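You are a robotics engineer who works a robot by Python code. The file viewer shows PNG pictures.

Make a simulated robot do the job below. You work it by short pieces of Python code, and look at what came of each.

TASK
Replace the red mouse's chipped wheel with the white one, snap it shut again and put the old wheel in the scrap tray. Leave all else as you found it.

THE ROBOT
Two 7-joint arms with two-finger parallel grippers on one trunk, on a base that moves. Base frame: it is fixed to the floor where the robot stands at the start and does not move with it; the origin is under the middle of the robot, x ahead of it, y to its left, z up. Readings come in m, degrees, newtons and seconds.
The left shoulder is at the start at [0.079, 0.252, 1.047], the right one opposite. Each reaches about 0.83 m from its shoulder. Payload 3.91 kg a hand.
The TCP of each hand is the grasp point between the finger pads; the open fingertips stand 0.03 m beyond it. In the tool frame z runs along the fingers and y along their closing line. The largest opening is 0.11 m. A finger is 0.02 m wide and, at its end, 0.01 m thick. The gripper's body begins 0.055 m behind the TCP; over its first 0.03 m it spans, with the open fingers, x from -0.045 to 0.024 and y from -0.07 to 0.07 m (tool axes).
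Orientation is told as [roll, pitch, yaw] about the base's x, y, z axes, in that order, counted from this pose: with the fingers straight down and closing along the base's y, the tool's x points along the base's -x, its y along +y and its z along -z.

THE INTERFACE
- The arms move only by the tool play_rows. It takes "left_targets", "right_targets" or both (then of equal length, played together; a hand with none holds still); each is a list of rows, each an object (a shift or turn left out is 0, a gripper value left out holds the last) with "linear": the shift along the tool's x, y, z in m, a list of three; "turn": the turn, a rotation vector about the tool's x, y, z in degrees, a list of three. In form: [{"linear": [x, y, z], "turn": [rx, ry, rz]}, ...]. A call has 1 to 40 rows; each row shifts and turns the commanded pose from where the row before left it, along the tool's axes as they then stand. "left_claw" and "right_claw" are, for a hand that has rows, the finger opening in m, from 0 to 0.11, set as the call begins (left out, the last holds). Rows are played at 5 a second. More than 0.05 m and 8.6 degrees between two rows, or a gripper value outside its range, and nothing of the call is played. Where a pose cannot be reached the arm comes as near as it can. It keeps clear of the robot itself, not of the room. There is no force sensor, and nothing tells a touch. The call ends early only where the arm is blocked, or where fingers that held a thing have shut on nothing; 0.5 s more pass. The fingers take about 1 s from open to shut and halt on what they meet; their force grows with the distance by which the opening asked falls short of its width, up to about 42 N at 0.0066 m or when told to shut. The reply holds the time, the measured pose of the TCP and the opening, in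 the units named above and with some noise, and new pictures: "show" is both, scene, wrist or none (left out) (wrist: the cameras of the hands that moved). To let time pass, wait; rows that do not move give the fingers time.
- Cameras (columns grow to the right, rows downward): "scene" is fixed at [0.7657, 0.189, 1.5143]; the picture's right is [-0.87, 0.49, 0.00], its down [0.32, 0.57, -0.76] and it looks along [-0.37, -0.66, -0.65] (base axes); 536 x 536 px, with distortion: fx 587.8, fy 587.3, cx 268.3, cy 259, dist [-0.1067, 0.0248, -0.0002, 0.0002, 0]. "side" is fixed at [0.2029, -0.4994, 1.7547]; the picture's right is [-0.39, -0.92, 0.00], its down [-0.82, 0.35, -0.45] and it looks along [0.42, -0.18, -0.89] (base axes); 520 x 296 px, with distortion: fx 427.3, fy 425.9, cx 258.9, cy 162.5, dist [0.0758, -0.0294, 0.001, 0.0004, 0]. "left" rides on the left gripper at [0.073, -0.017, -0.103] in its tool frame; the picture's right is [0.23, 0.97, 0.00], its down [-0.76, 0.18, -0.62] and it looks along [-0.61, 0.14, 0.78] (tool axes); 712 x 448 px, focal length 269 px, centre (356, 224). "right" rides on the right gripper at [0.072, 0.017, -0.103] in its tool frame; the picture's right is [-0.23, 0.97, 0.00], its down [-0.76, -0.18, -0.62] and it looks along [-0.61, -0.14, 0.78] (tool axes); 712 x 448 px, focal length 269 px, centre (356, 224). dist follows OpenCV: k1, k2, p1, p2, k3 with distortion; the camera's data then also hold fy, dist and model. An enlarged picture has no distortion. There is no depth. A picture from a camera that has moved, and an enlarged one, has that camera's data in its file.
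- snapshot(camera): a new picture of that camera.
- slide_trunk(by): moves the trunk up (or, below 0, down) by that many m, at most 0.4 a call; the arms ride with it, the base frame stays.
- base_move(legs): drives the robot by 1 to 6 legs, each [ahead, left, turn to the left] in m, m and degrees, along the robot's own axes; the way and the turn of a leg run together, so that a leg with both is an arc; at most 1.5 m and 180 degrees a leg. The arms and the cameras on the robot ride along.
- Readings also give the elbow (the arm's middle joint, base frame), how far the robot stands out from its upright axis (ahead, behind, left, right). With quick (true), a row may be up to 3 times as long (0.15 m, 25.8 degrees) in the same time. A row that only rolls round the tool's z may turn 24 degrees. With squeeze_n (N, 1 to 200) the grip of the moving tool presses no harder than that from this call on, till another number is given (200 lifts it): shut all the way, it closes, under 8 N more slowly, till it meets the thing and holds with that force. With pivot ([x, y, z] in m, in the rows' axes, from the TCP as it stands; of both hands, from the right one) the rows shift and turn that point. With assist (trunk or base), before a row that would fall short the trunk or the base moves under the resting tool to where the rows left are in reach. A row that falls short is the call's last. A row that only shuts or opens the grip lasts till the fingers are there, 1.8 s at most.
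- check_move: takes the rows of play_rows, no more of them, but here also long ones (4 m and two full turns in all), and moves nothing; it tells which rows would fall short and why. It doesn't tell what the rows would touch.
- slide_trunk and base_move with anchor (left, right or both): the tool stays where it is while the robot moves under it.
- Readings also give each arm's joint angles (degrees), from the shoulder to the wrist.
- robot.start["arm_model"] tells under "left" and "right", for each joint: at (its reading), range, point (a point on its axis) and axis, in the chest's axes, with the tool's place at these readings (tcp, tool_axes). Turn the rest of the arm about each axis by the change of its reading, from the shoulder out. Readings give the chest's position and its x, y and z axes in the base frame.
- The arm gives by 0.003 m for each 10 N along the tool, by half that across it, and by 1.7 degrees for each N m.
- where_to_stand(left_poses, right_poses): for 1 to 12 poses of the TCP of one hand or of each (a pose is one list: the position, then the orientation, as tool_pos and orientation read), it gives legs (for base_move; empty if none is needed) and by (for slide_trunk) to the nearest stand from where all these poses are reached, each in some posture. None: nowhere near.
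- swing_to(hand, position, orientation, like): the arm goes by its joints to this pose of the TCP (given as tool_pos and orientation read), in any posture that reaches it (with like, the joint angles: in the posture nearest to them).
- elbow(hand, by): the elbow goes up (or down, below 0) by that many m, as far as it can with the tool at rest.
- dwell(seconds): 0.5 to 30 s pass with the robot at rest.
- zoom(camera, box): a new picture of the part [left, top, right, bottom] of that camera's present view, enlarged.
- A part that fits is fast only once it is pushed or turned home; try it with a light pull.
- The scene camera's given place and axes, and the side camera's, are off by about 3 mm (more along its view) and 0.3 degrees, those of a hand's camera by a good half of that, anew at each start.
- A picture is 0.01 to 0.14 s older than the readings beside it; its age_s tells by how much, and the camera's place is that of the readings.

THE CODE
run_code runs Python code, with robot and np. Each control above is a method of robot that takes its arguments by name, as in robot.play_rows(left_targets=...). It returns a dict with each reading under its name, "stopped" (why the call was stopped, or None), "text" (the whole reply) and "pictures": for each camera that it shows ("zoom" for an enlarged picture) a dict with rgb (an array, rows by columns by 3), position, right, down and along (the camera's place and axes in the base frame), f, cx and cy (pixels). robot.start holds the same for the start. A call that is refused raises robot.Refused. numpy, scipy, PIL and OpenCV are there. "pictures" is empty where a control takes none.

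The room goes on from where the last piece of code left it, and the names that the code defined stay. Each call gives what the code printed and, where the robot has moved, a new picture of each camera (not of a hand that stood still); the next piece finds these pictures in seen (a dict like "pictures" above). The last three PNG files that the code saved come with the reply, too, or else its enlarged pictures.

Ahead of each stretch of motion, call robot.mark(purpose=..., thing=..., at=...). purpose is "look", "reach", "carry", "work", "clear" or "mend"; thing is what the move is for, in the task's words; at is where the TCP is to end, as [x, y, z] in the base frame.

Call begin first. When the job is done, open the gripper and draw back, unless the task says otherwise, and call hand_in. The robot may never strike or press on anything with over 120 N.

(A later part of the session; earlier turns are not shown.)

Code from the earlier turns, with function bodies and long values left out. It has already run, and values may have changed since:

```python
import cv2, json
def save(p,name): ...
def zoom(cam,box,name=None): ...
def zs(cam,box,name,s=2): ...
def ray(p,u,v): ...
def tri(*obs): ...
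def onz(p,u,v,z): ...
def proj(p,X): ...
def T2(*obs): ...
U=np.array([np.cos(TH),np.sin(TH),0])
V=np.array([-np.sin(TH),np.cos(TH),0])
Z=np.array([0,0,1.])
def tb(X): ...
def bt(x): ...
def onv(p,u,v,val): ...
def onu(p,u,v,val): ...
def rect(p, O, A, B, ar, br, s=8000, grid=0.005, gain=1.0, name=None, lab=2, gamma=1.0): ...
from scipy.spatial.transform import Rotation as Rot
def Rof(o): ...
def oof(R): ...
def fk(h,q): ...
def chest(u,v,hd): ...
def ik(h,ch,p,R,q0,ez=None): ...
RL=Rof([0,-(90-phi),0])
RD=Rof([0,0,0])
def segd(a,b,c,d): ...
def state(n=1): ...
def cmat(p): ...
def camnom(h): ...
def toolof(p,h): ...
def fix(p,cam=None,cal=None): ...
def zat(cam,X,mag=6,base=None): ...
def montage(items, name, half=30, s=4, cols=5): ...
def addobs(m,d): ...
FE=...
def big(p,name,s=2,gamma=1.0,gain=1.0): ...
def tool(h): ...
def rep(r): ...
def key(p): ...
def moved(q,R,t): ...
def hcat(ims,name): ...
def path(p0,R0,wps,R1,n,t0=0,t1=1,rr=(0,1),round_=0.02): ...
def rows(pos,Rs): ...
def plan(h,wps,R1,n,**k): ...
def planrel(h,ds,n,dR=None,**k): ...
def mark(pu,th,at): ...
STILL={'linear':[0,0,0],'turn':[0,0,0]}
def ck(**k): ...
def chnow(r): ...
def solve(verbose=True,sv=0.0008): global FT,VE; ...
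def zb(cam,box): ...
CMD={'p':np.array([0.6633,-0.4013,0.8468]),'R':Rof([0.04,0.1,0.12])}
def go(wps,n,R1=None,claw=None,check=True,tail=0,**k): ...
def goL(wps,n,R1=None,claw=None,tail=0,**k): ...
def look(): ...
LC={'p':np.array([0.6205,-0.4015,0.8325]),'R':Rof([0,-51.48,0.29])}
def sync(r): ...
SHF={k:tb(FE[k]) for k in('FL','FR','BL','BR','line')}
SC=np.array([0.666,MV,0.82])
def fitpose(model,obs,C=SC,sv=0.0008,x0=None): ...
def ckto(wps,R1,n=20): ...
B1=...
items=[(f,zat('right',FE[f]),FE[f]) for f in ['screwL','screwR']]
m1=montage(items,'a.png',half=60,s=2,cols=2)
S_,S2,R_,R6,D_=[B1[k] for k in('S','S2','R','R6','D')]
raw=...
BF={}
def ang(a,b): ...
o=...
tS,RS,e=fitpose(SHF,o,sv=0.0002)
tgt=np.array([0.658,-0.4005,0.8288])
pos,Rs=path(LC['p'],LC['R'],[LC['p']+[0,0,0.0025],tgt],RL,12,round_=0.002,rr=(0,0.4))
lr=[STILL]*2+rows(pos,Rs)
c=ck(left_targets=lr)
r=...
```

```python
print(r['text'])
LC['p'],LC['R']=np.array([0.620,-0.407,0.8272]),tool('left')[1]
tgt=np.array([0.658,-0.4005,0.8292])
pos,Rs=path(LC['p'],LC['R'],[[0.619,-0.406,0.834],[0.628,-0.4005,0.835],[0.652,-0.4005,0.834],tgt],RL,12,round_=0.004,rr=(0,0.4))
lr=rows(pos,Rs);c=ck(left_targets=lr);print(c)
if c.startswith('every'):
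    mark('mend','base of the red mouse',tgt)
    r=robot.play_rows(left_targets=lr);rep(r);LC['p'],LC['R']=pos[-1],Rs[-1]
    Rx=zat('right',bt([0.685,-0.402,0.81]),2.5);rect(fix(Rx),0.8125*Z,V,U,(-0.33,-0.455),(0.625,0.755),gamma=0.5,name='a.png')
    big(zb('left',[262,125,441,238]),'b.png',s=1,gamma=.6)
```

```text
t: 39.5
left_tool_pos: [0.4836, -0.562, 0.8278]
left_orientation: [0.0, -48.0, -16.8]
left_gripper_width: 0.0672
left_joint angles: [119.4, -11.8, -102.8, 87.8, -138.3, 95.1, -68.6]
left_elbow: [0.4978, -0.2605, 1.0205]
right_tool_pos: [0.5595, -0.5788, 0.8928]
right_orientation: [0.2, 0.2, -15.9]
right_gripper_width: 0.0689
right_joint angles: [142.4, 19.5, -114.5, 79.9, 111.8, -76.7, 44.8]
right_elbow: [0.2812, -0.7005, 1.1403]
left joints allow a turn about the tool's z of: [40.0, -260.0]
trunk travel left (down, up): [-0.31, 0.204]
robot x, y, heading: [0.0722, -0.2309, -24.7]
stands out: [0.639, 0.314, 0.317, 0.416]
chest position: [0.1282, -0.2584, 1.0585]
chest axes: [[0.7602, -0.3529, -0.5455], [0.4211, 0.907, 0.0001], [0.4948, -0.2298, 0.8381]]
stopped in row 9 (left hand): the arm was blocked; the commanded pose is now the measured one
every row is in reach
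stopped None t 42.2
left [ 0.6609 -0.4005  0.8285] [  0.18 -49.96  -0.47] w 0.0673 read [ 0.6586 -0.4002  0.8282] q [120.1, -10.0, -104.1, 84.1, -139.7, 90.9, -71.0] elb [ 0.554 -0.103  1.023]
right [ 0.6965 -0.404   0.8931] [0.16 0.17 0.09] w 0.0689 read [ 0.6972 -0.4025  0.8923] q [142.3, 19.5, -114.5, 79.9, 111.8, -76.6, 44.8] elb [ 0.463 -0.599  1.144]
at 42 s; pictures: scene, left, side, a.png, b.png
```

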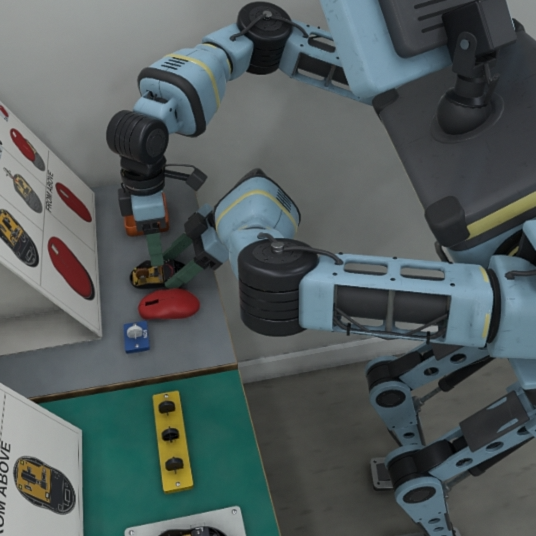

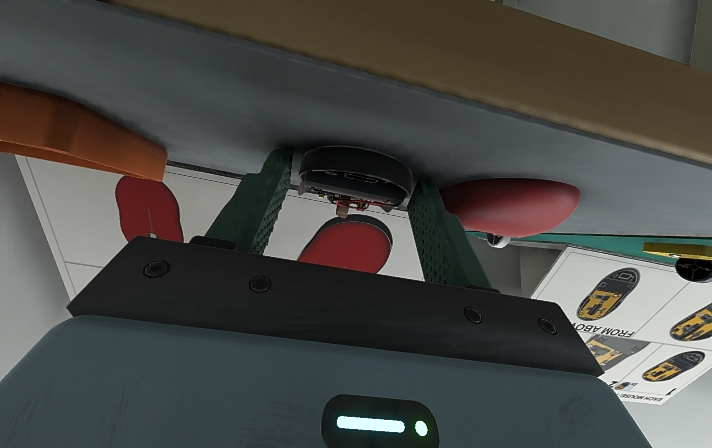

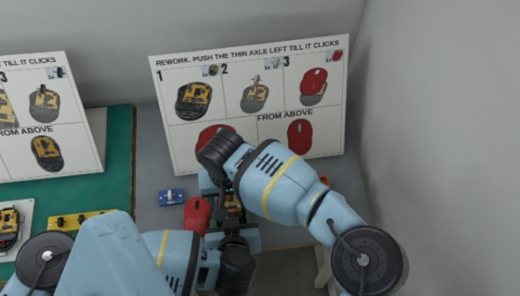

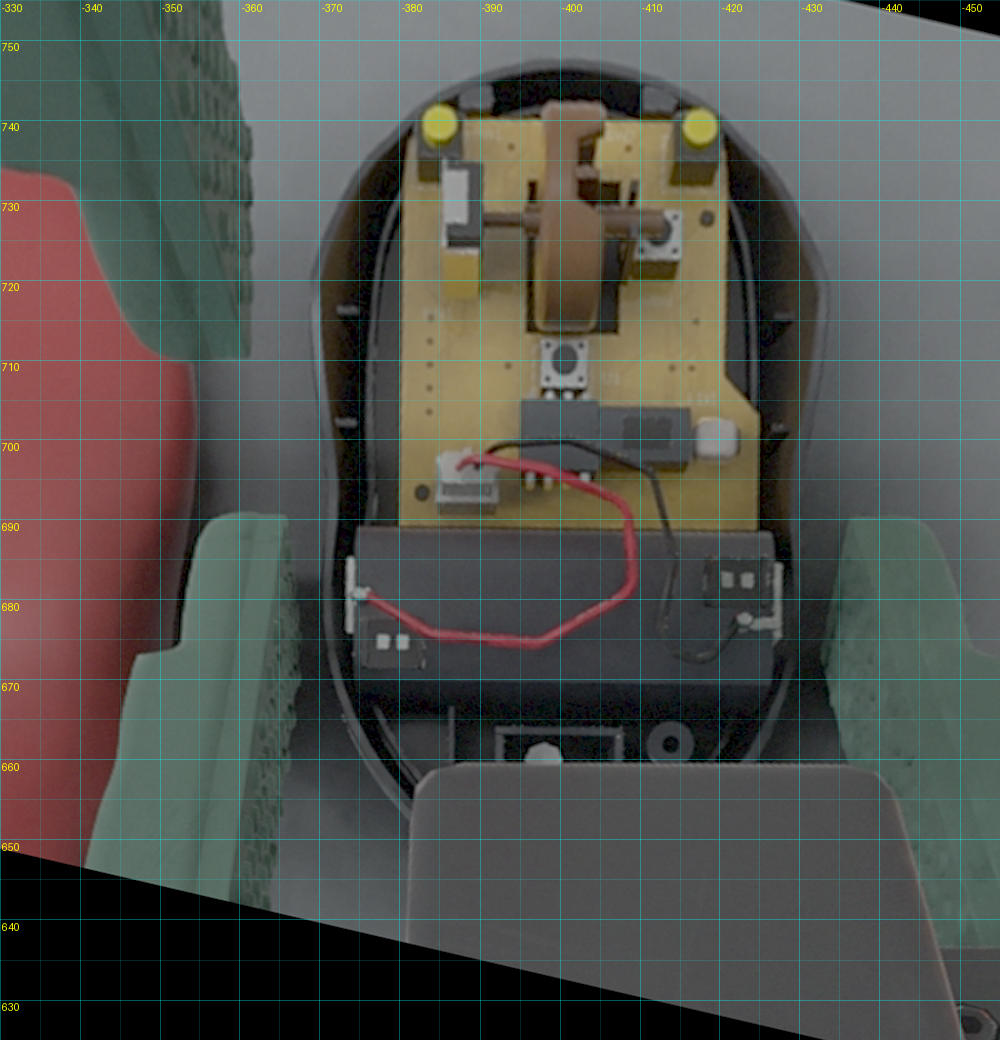

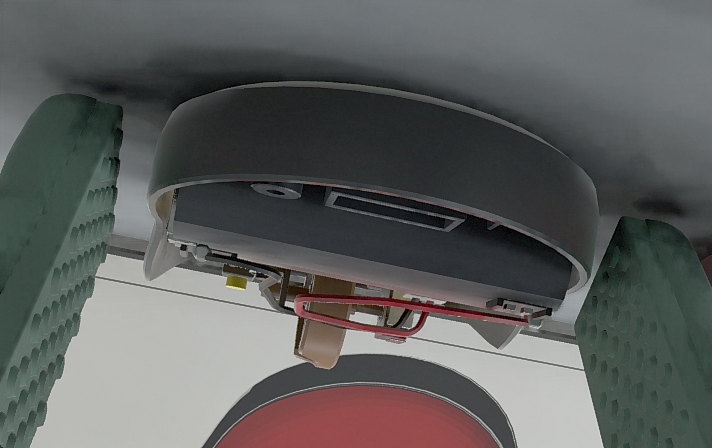

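```python
back=LC['p']+[-0.031,-0.0012,-0.0003]
mark('mend','base of the red mouse',back)
r=robot.play_rows(left_targets=[STILL],left_claw=0.0,squeeze_n=30);rep(r)
if r['left_gripper_width']>0.056:
    r=goL([LC['p']+[-0.015,-0.0006,0.0007],back],7,R1=Rof([-0.15,-50,0.4]))
    CMD['p'],CMD['R']=np.array([0.696,-0.4035,0.8928]),tool('right')[1]
    mark('reach','chipped wheel',[0.694,-0.402,0.851])
    r=go([[0.694,-0.402,0.866]],6,R1=RD,claw=0.018)
    B2={'S':zat('scene',bt([0.68,-0.402,0.812]),9),'R6':zat('right',bt([0.694,-0.402,0.812]),5),'L':zat('left',bt([0.694,-0.402,0.82]),9)}
    big(B2['S'],'a.png',gamma=.6);big(B2['R6'],'b.png',gamma=.5);big(B2['L'],'c.png',gamma=.6)
```

```text
stopped None t 44.2
left [ 0.6592 -0.3992  0.8271] [  0.11 -49.94  -0.25] w 0.0589 read [ 0.6594 -0.3991  0.8272] q [120.2, -9.9, -104.2, 84.2, -139.7, 91.2, -70.8] elb [ 0.554 -0.103  1.023]
right [ 0.6965 -0.4039  0.8931] [0.16 0.17 0.09] w 0.0689 read [ 0.6972 -0.4024  0.8923] q [142.3, 19.5, -114.5, 79.9, 111.8, -76.6, 44.8] elb [ 0.463 -0.599  1.144]
stopped None t 45.9
left [ 0.6283 -0.3981  0.8272] [  0.21 -49.96  -0.21] w 0.0589 read [ 0.6286 -0.3987  0.8275] q [120.1, -11.0, -104.2, 88.5, -139.3, 95.3, -67.3] elb [ 0.552 -0.106  1.023]
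right [ 0.6965 -0.404   0.8931] [0.16 0.17 0.08] w 0.0689 read [ 0.6961 -0.4026  0.8924] q [142.3, 19.5, -114.5, 79.9, 111.8, -76.6, 44.8] elb [ 0.463 -0.599  1.144]
stopped None t 48.2
left [ 0.6286 -0.3979  0.8272] [  0.22 -49.93  -0.16] w 0.0589 read [ 0.629  -0.3984  0.8276] q [120.1, -11.0, -104.2, 88.4, -139.3, 95.2, -67.3] elb [ 0.552 -0.106  1.023]
right [ 0.6914 -0.4     0.8673] [ 0.06 -0.05  0.09] w 0.0183 read [ 0.6928 -0.3995  0.8664] q [140.2, 19.7, -115.1, 81.7, 109.4, -74.2, 46.6] elb [ 0.467 -0.6    1.13 ]
cmd [ 0.694 -0.402  0.866] [ 0.  0. -0.]
at 48 s; pictures: scene, right, left, side, a.png, b.png, c.png
```

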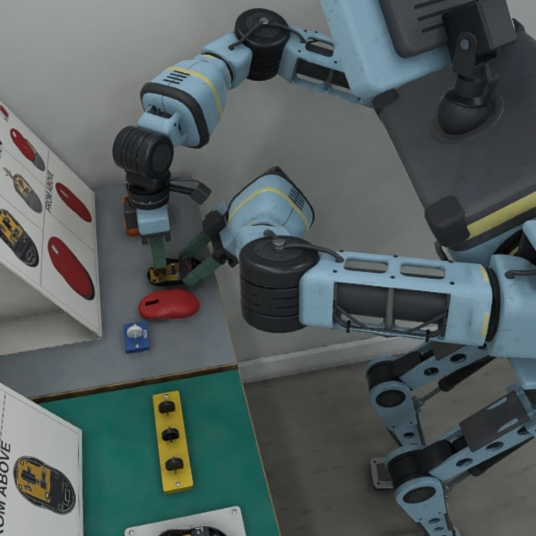

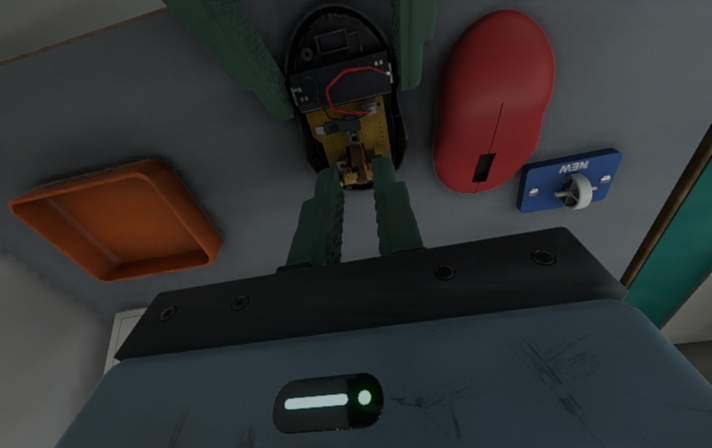

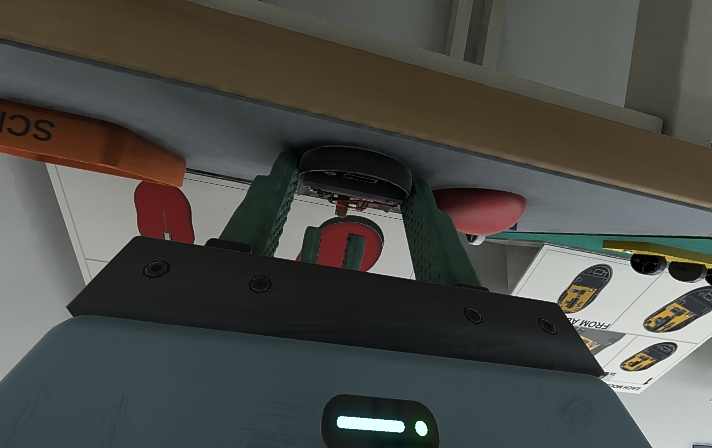

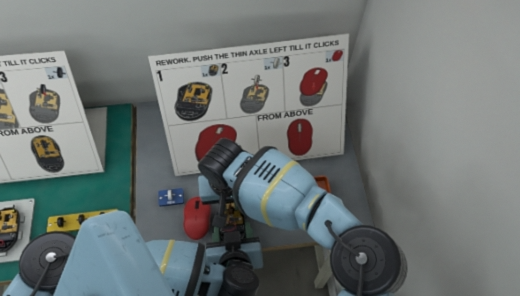

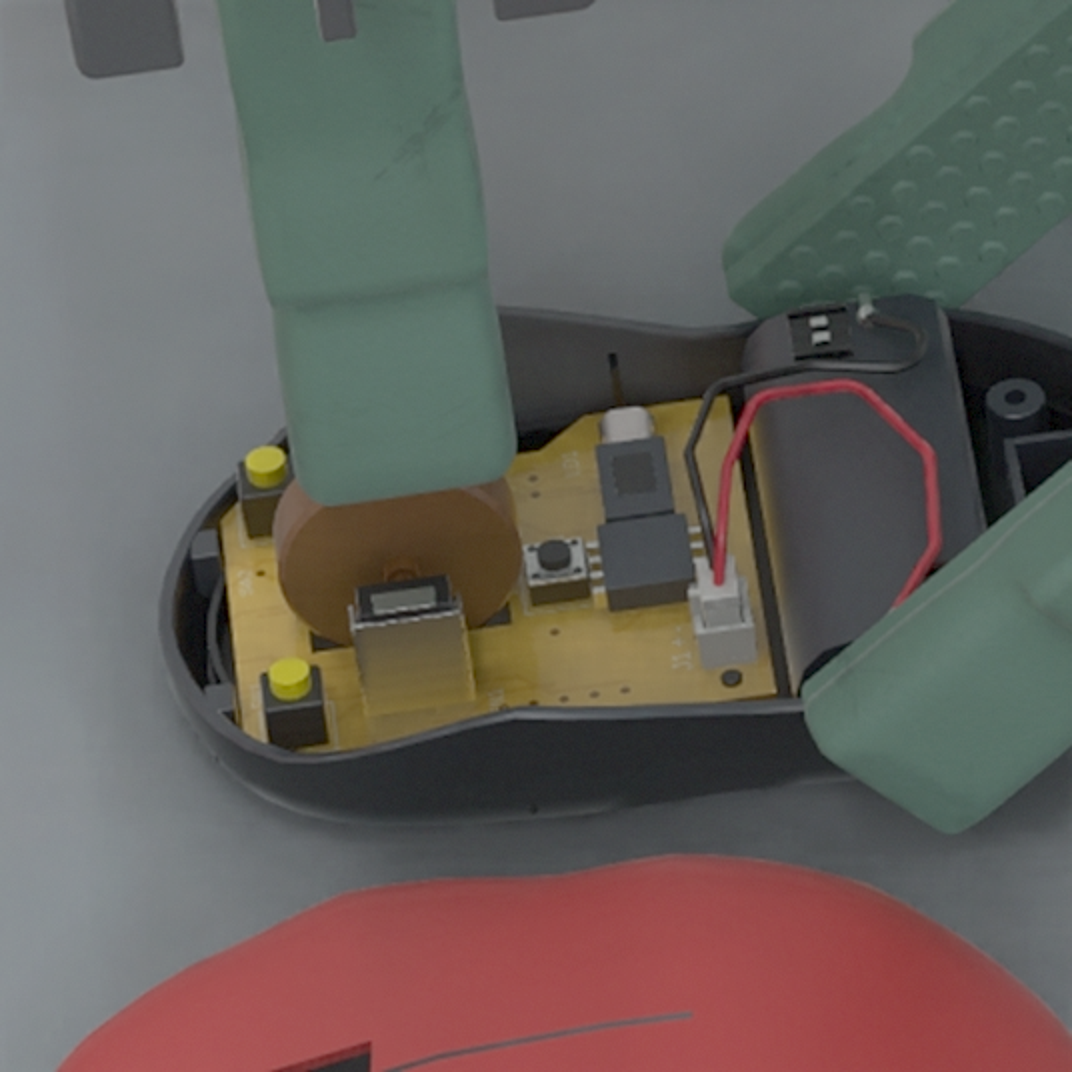

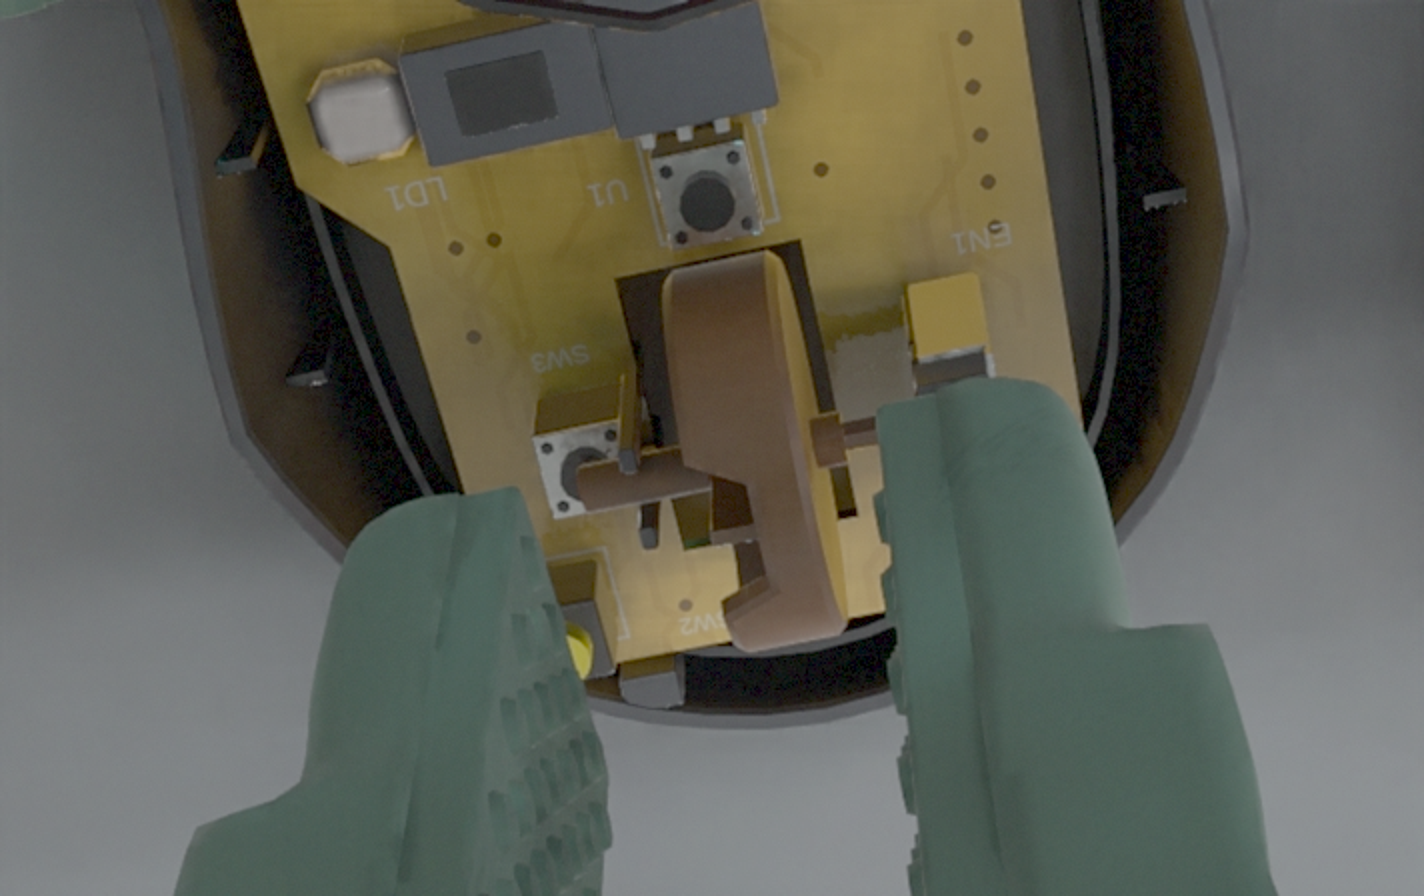

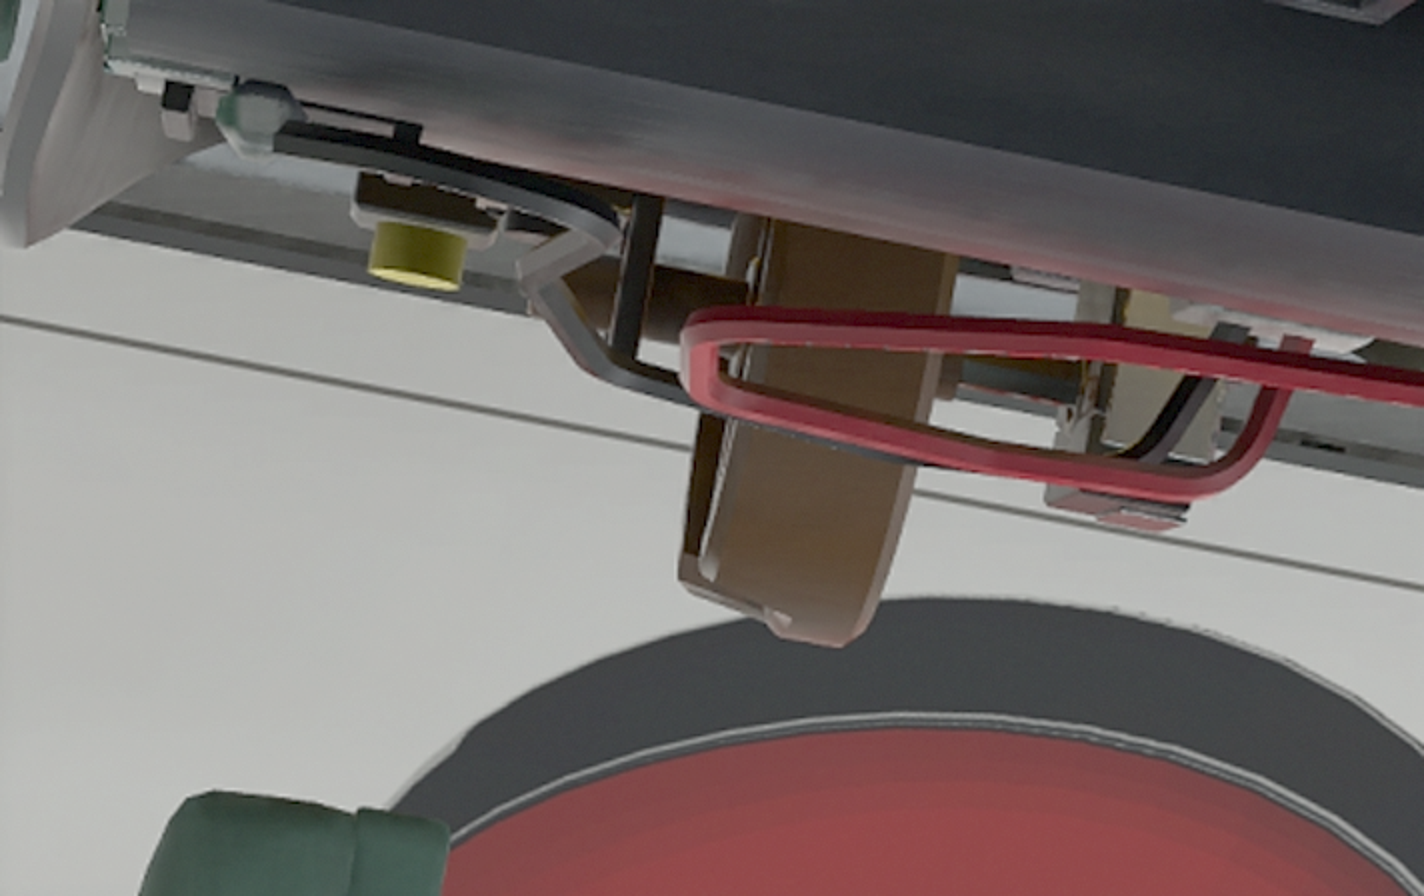

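```python
S_,R6=B2['S'],B2['R6']
o=[(n,S_,u/2,v/2) for n,(u,v) in dict(YL=(289,673),YR=(266,461),boss=(1015,397),cR1=(820,322),cR2=(822,338),btn=(553,552),eFI=(356,588),eRI=(448,576),via1=(625,690),via4=(533,703),viaM=(555,632),viaR=(533,478),viaF=(261,574)).items()]
o+=[(n,R6,u/2,v/2) for n,(u,v) in dict(btn=(707,202),via1=(965,38),via4=(988,182),viaM=(821,169),viaR=(456,248),viaF=(685,605),pkL=(1237,231),pkR=(240,437)).items()]
BC=np.array([0.6966,-0.4006,0.81])
tB,RB,e=fitpose(BF,o,C=BC,sv=0.0015,x0=[-0.03,0,0])
BW={k:BC+tB+RB@(v-BC) for k,v in BF.items()}
for k in('eFI','eRI','YL','YR','pkL','pkR'):print(k,BW[k])
print('right true',tool('right')[0]+e)
# automatic tracking of the right camera on fixed features
def patch(q,X,h,s=10000):
    a=(np.arange(-h,h+1))/s;aa,bb=np.meshgrid(a,a);uv=proj(q,bt(X)+aa[...,None]*U+bb[...,None]*V).astype(np.float32)-0.5
    return cv2.remap(np.sqrt(q['rgb'].astype(np.float32)).mean(2),uv[...,0],uv[...,1],cv2.INTER_LINEAR)
def shifted(p,e,w=None):
    q=fix(p);o=q['position']+bt(e)
    if w is not None:q=moved(q,Rot.from_rotvec(bt(w)).as_matrix(),0)
    q['position']=o;return q
SW={k:SC+tS+RS@(v-SC) for k,v in SHF.items()}
items=[(f,zat('right',X),X) for f,X in [('screwL',FE['screwL']),('screwR',FE['screwR']),('line',bt(SW['line'])),('boss',bt(BW['boss'])),('cR1',bt(BW['cR1'])),('cL2',bt(BW['cL2']))]]
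m1=montage(items,'a.png',half=60,s=2,cols=3)
rect(shifted(R6,e),0.8148*Z,V,U,(-0.375,-0.425),(0.672,0.716),s=20000,grid=0.001,lab=5,gamma=0.5,name='b.png')
rect(fix(B2['L']),0.694*U,V,Z,(-0.375,-0.425),(0.806,0.842),s=20000,grid=0.001,lab=5,gamma=0.5,name='c.png');
```

```text
t mm [-31.15   0.7    0.01] rot [-0.16 -0.27  0.45] sd [0.04 0.87 0.77] [0.19 0.13 0.09] view err [ 0.15 -1.26  0.39] rms 1.42
eFI [ 0.6982 -0.3897  0.8196]
eRI [ 0.6892 -0.3894  0.8197]
YL [ 0.7058 -0.3842  0.8149]
YR [ 0.7056 -0.4164  0.8149]
pkL [ 0.6852 -0.3694  0.8182]
pkR [ 0.684  -0.4311  0.8183]
right true [ 0.6916 -0.4012  0.8677]
at 48 s; pictures: a.png, b.png, c.png
```

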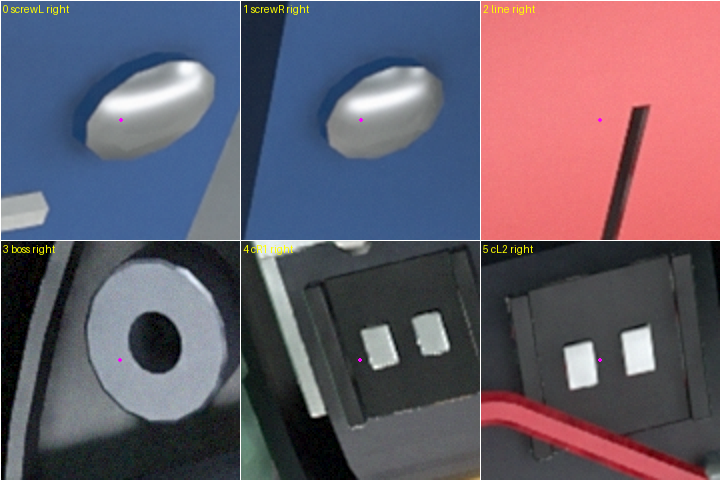

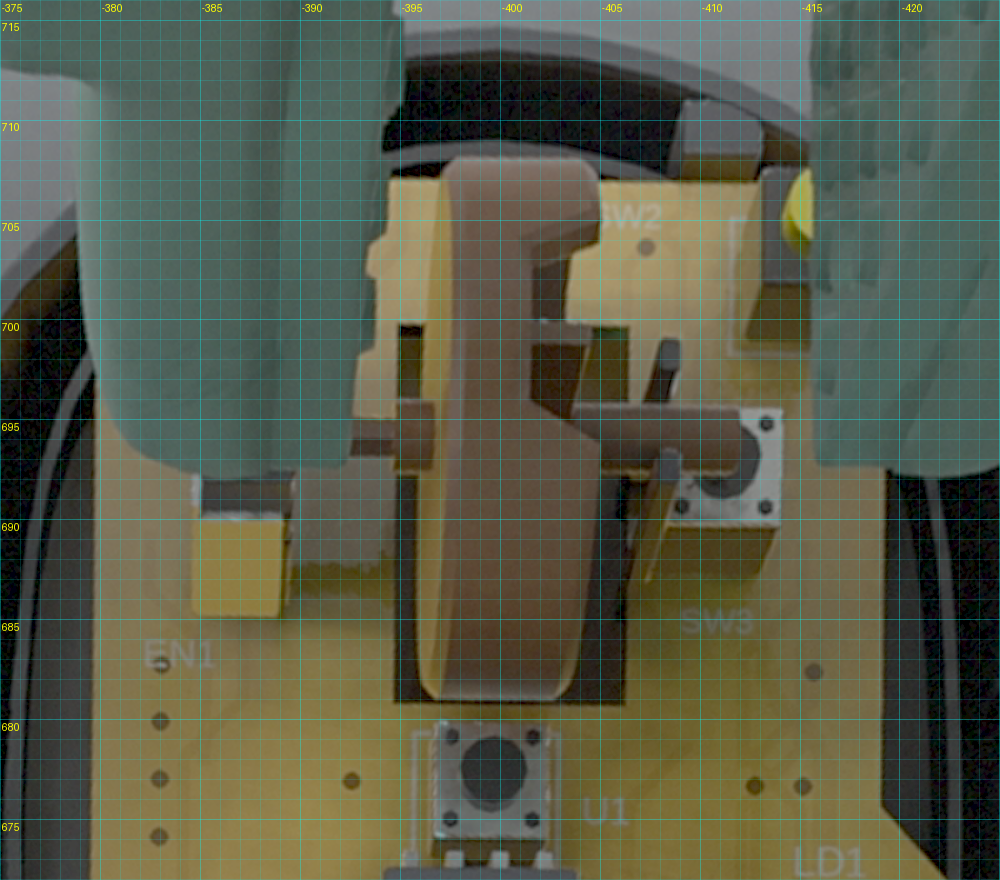

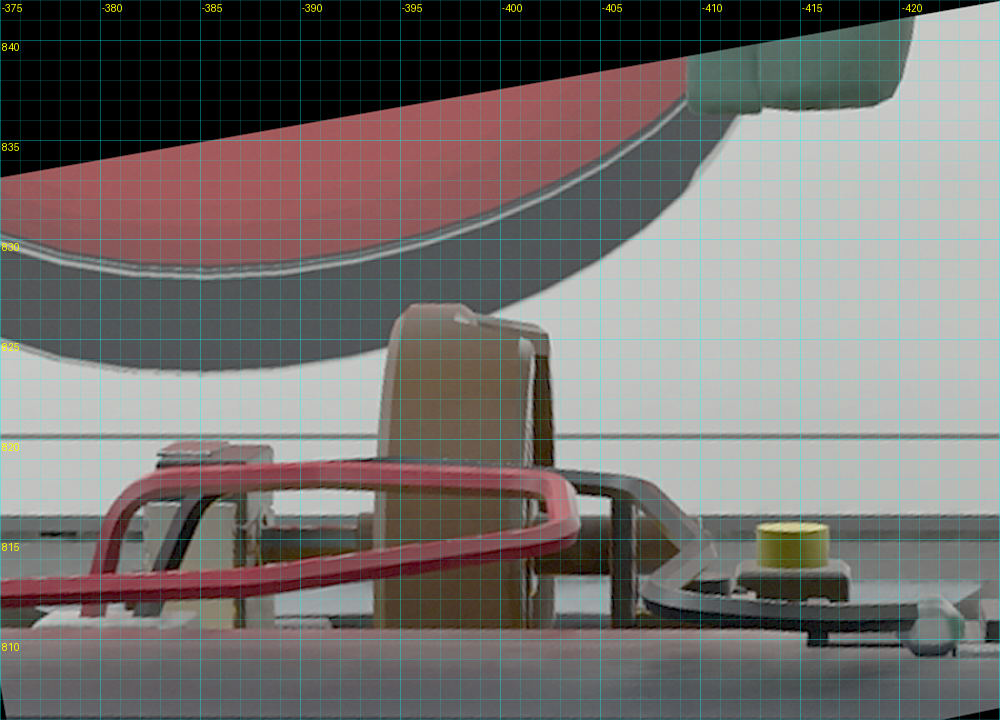

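```python
Nw=zat('right',bt([0.746,-0.262,0.815]),7);NwE=e.copy()
rect(shifted(Nw,e),0.8152*Z,V,U,(-0.235,-0.29),(0.728,0.768),s=18000,grid=0.001,lab=5,gamma=0.7,name='c.png')
CMD['p']=np.array([0.6916,-0.4012,0.867]);CMD['R']=tool('right')[1]
RW=Rof([0,0,-0.4]);W0=np.array([0.694,-0.4005,0.851])
mark('reach','chipped wheel',W0)
r=go([W0],6,R1=RW)
BOXRW=[310,130,400,187];BOXLW=[312,188,382,232]
def lookw(n=('a.png','b.png')):
    A={'R':zb('right',BOXRW),'L':zb('left',BOXLW),'S':zat('scene',bt([0.694,-0.400,0.815]),16)}
    big(A['R'],n[0],gamma=.5)
    q=fix(A['L']);q0=fix(B2['L'])
    for k in('position','right','down','along'):q[k]=q0[k]
    q['position']=q['position']+bt([0,-0.002,0.0004])
    rect(q,0.694*U,V,Z,(-0.378,-0.422),(0.808,0.836),s=25000,grid=0.001,lab=5,gamma=0.5,name=n[1]);return A
W1=lookw()
```

```text
stopped None t 49.6
left [ 0.6286 -0.3979  0.8272] [  0.22 -49.93  -0.16] w 0.0589 read [ 0.6289 -0.3985  0.8276] q [120.1, -11.0, -104.2, 88.4, -139.3, 95.3, -67.3] elb [ 0.552 -0.106  1.023]
right [ 0.6947 -0.3991  0.8507] [ 0.15  0.12 -0.45] w 0.0183 read [ 0.6952 -0.3993  0.8505] q [138.4, 19.2, -115.4, 80.8, 108.3, -73.0, 47.1] elb [ 0.467 -0.598  1.12 ]
cmd [ 0.694  -0.4005  0.851 ] [ 0.   0.  -0.4]
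at 50 s; pictures: scene, right, side, c.png, a.png, b.png
```

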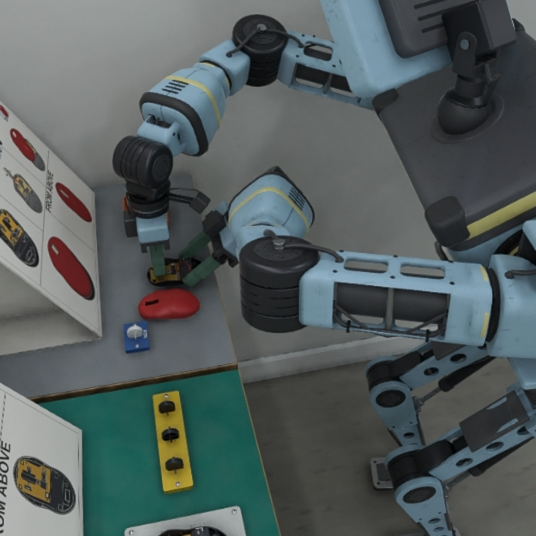

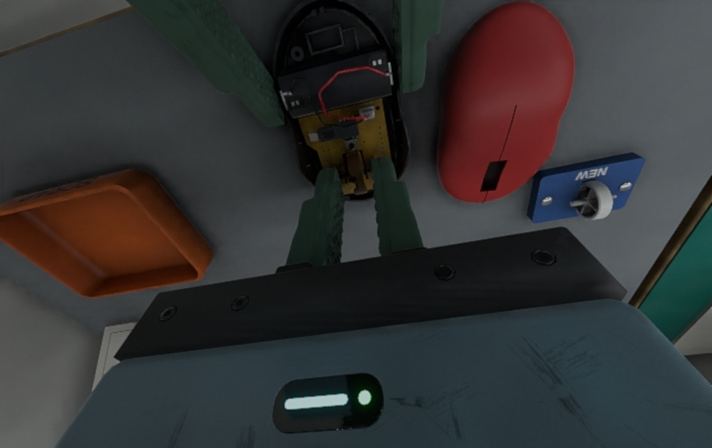

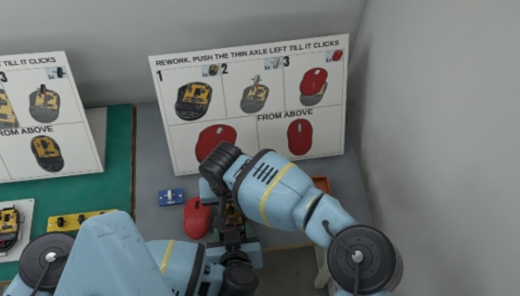

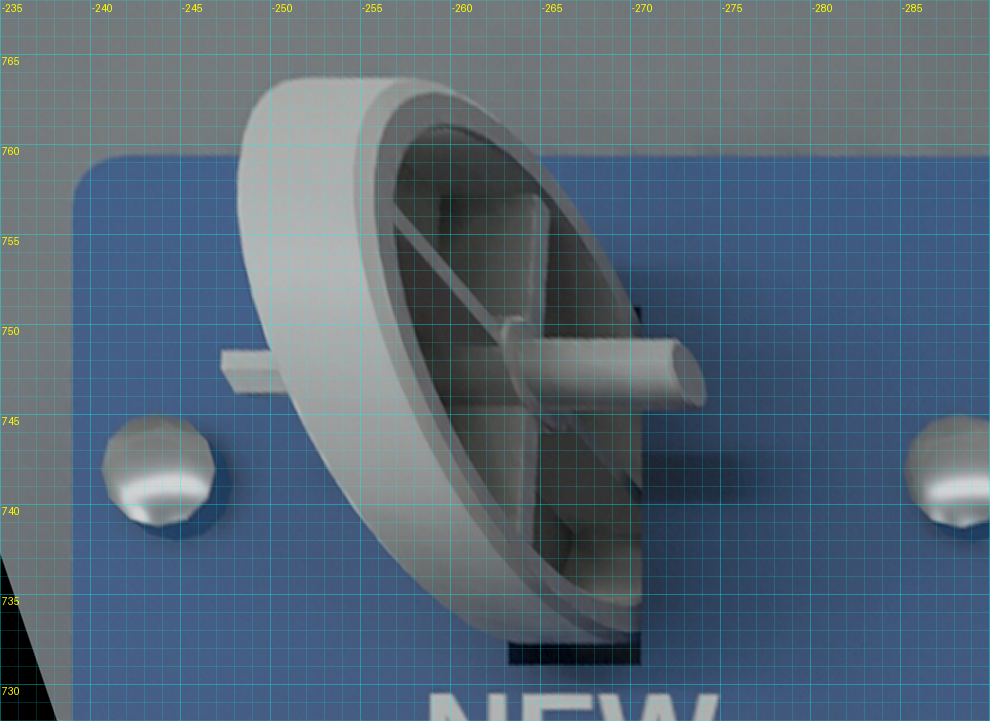

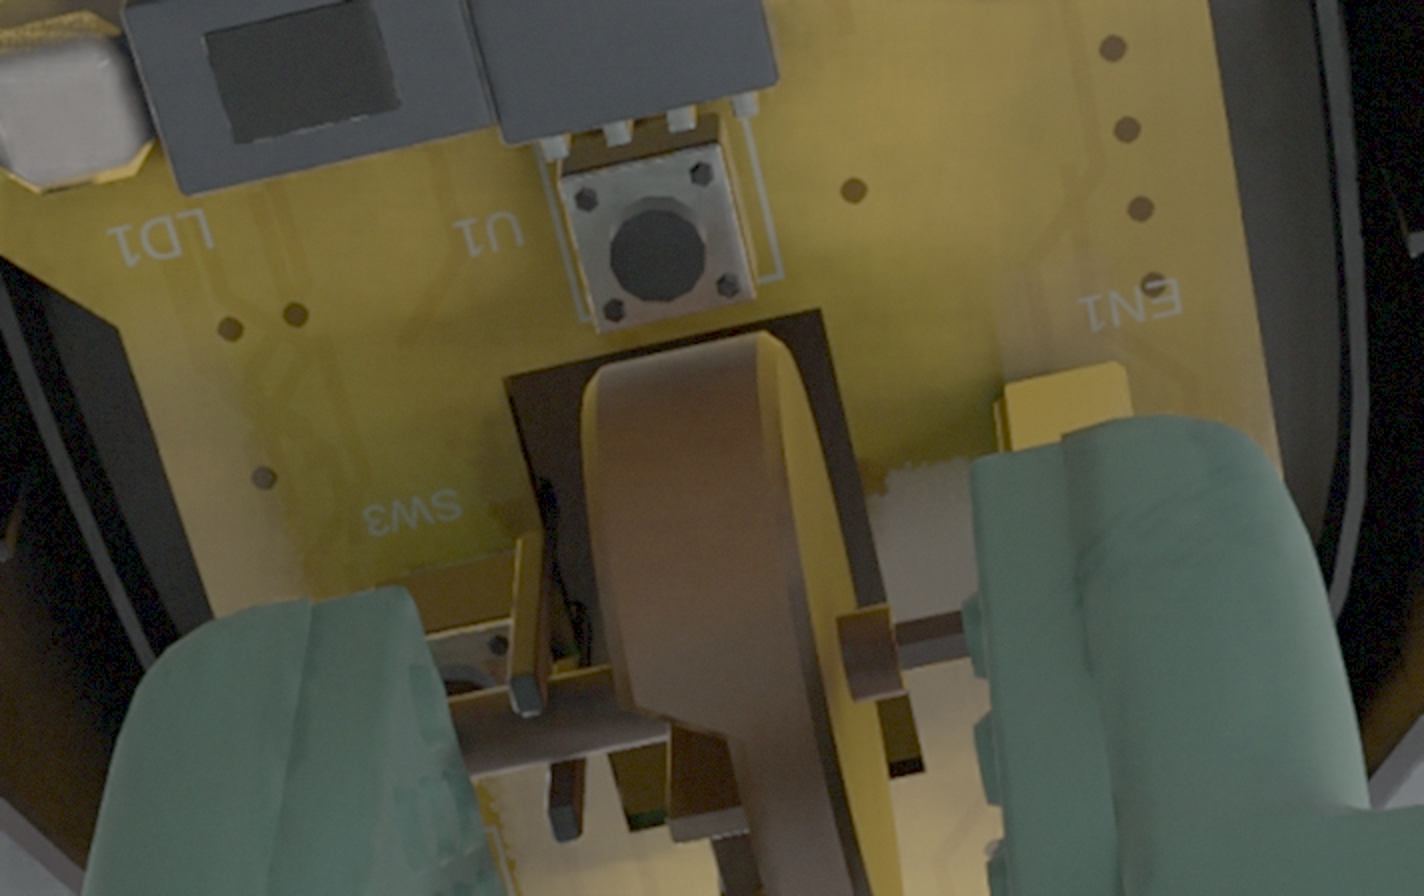

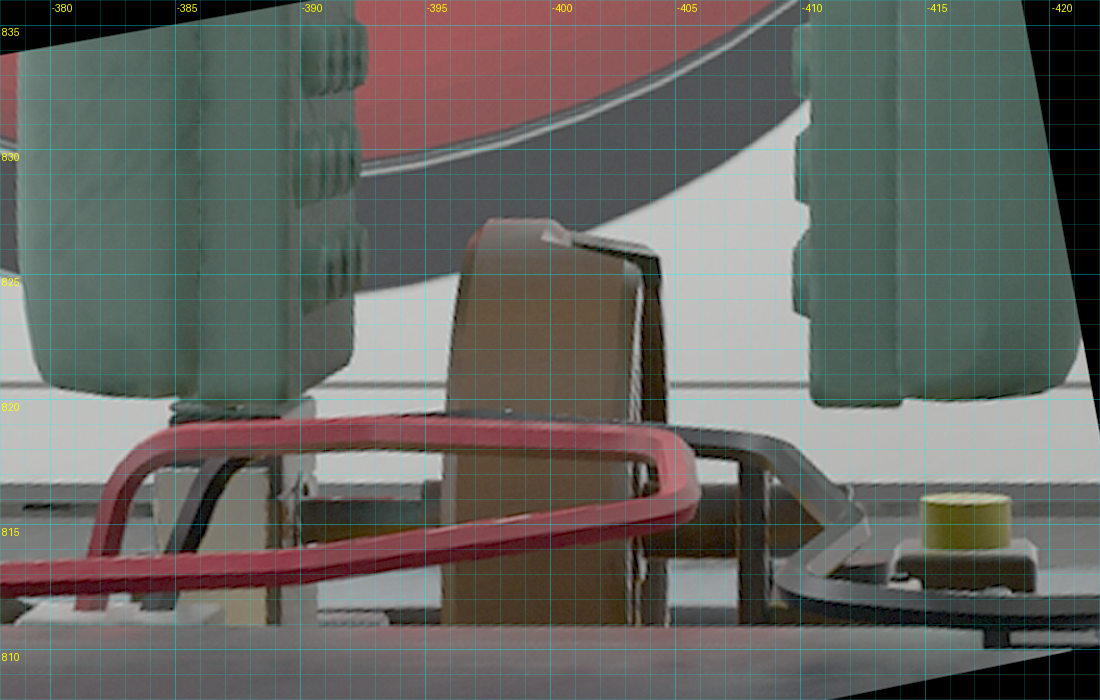

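```python
r=robot.play_rows(right_targets=[STILL],right_claw=0.0,squeeze_n=25);rep(r)
W2=lookw(('x.png','a.png'));W2['q']=r['right_joint angles']
if 0.005<r['right_gripper_width']<0.009:
    mark('work','chipped wheel',W0+[0,-0.0032,0])
    r=go([W0+[0,-0.0032,0]],5)
    W3=lookw(('c.png','b.png'))
    hcat([big(W2['R'],'x.png',s=1,gamma=.5),big(W3['R'],'x.png',s=1,gamma=.5)],'c.png')
    import os;os.remove('x.png')
```

```text
stopped None t 50.9
left [ 0.6286 -0.398   0.8272] [  0.22 -49.94  -0.18] w 0.0589 read [ 0.6289 -0.3985  0.8275] q [120.1, -11.0, -104.2, 88.4, -139.3, 95.2, -67.4] elb [ 0.552 -0.106  1.023]
right [ 0.6947 -0.399   0.8506] [ 0.19  0.11 -0.48] w 0.006 read [ 0.6952 -0.3992  0.8504] q [138.4, 19.2, -115.4, 80.9, 108.3, -73.0, 47.2] elb [ 0.467 -0.598  1.12 ]
stopped None t 52.0
left [ 0.6287 -0.3979  0.8272] [  0.23 -49.94  -0.16] w 0.0589 read [ 0.6291 -0.3983  0.8275] q [120.1, -11.0, -104.2, 88.4, -139.3, 95.3, -67.3] elb [ 0.552 -0.106  1.023]
right [ 0.6943 -0.4028  0.8501] [ 0.04 -0.03 -0.5 ] w 0.006 read [ 0.6944 -0.4034  0.8511] q [138.4, 19.6, -115.4, 81.0, 108.2, -73.0, 46.9] elb [ 0.468 -0.6    1.123]
cmd [ 0.694  -0.4037  0.851 ] [ 0.   0.  -0.4]
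at 52 s; pictures: scene, right, side, a.png, b.png, c.png
```

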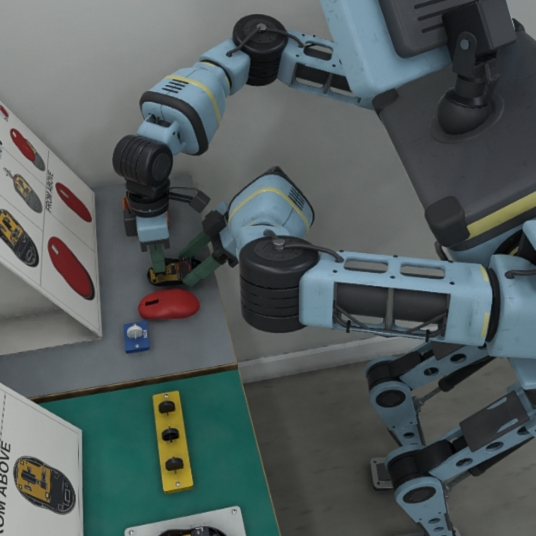

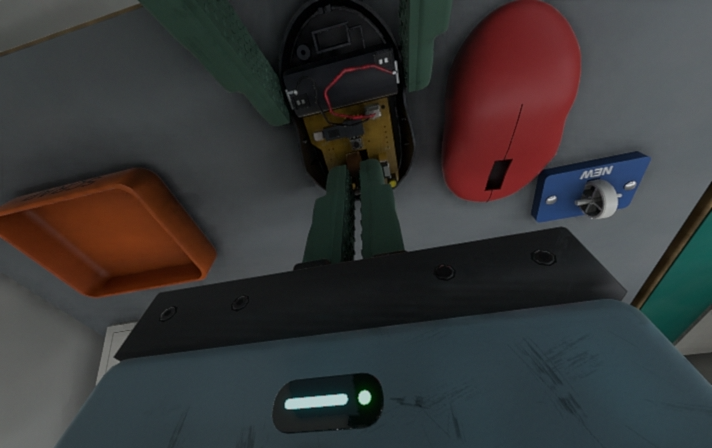

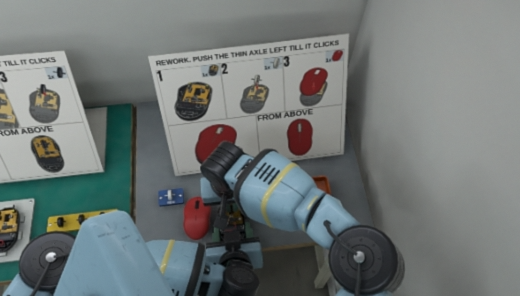

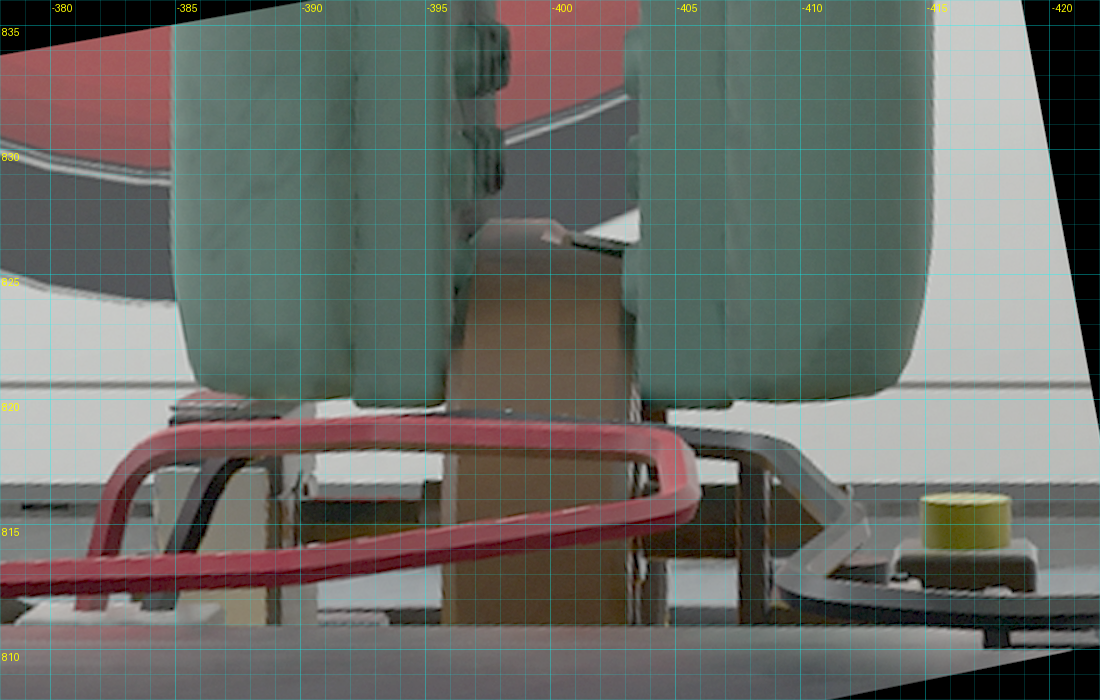

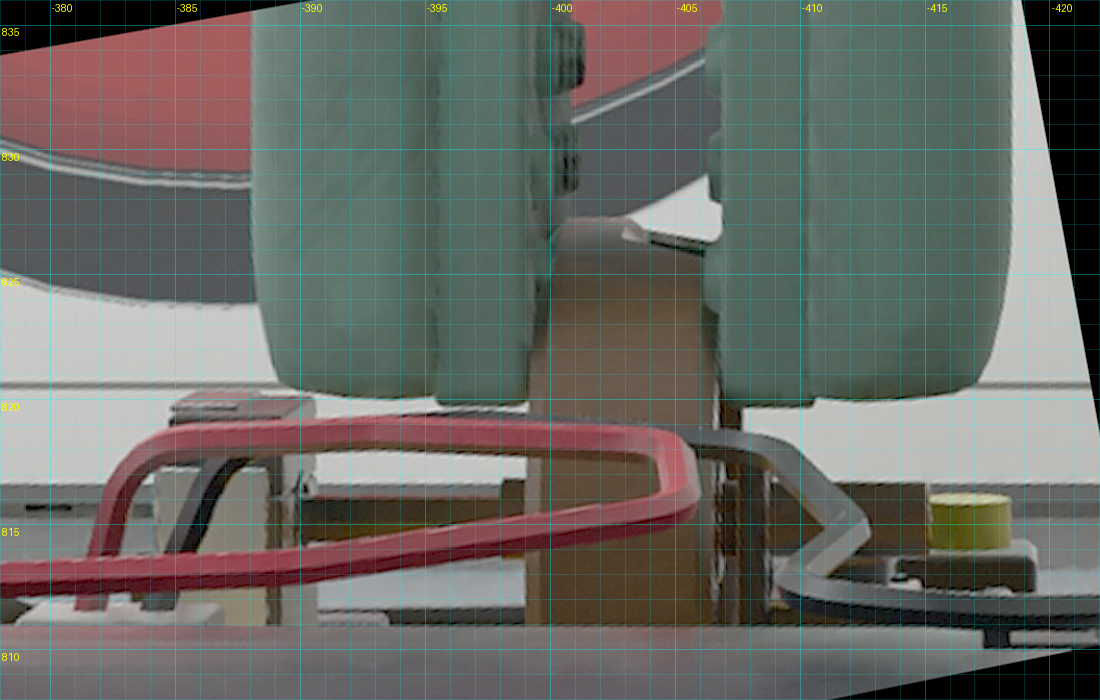

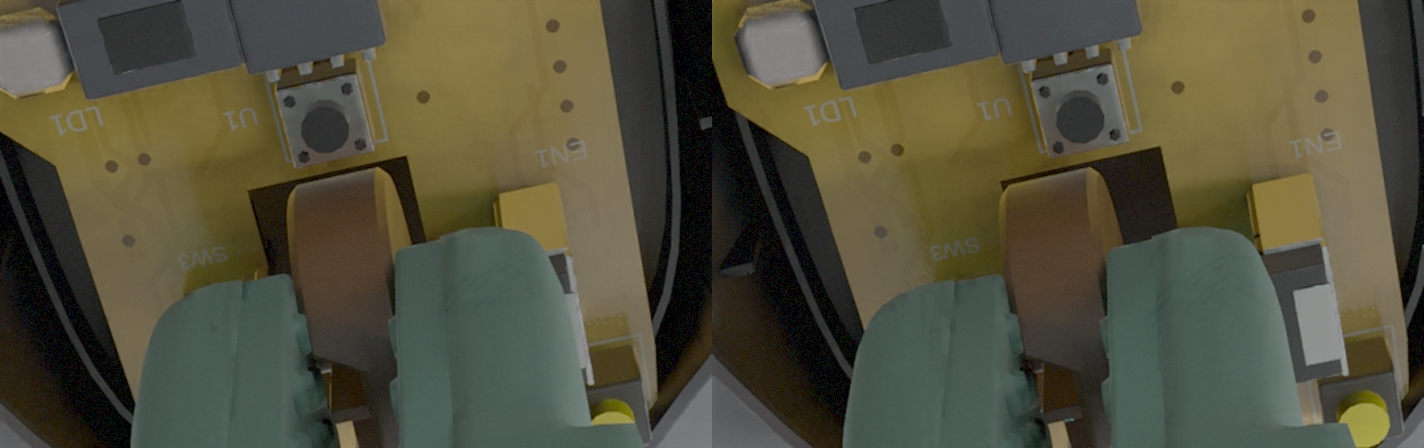

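```python
mark('work','chipped wheel',W0+[0,-0.0038,0.003])
r=go([W0+[0,-0.0038,0],W0+[0,-0.0038,0.003]],7,round_=0.0002)
W4=lookw(('a.png','b.png'));big(W4['S'],'c.png',s=1,gamma=.6);big(W4['R'],'a.png',s=1,gamma=.5);
```

```text
stopped None t 53.5
left [ 0.6286 -0.398   0.8272] [  0.22 -49.94  -0.17] w 0.0589 read [ 0.6289 -0.3985  0.8276] q [120.1, -11.0, -104.2, 88.4, -139.3, 95.3, -67.3] elb [ 0.552 -0.106  1.023]
right [ 0.6935 -0.4035  0.8538] [ 0.11  0.05 -0.46] w 0.006 read [ 0.6957 -0.4045  0.8532] q [138.6, 19.7, -115.2, 81.0, 108.3, -73.4, 46.8] elb [ 0.47  -0.598  1.122]
cmd [ 0.694  -0.4043  0.854 ] [ 0.   0.  -0.4]
at 54 s; pictures: scene, right, side, b.png, c.png, a.png
```

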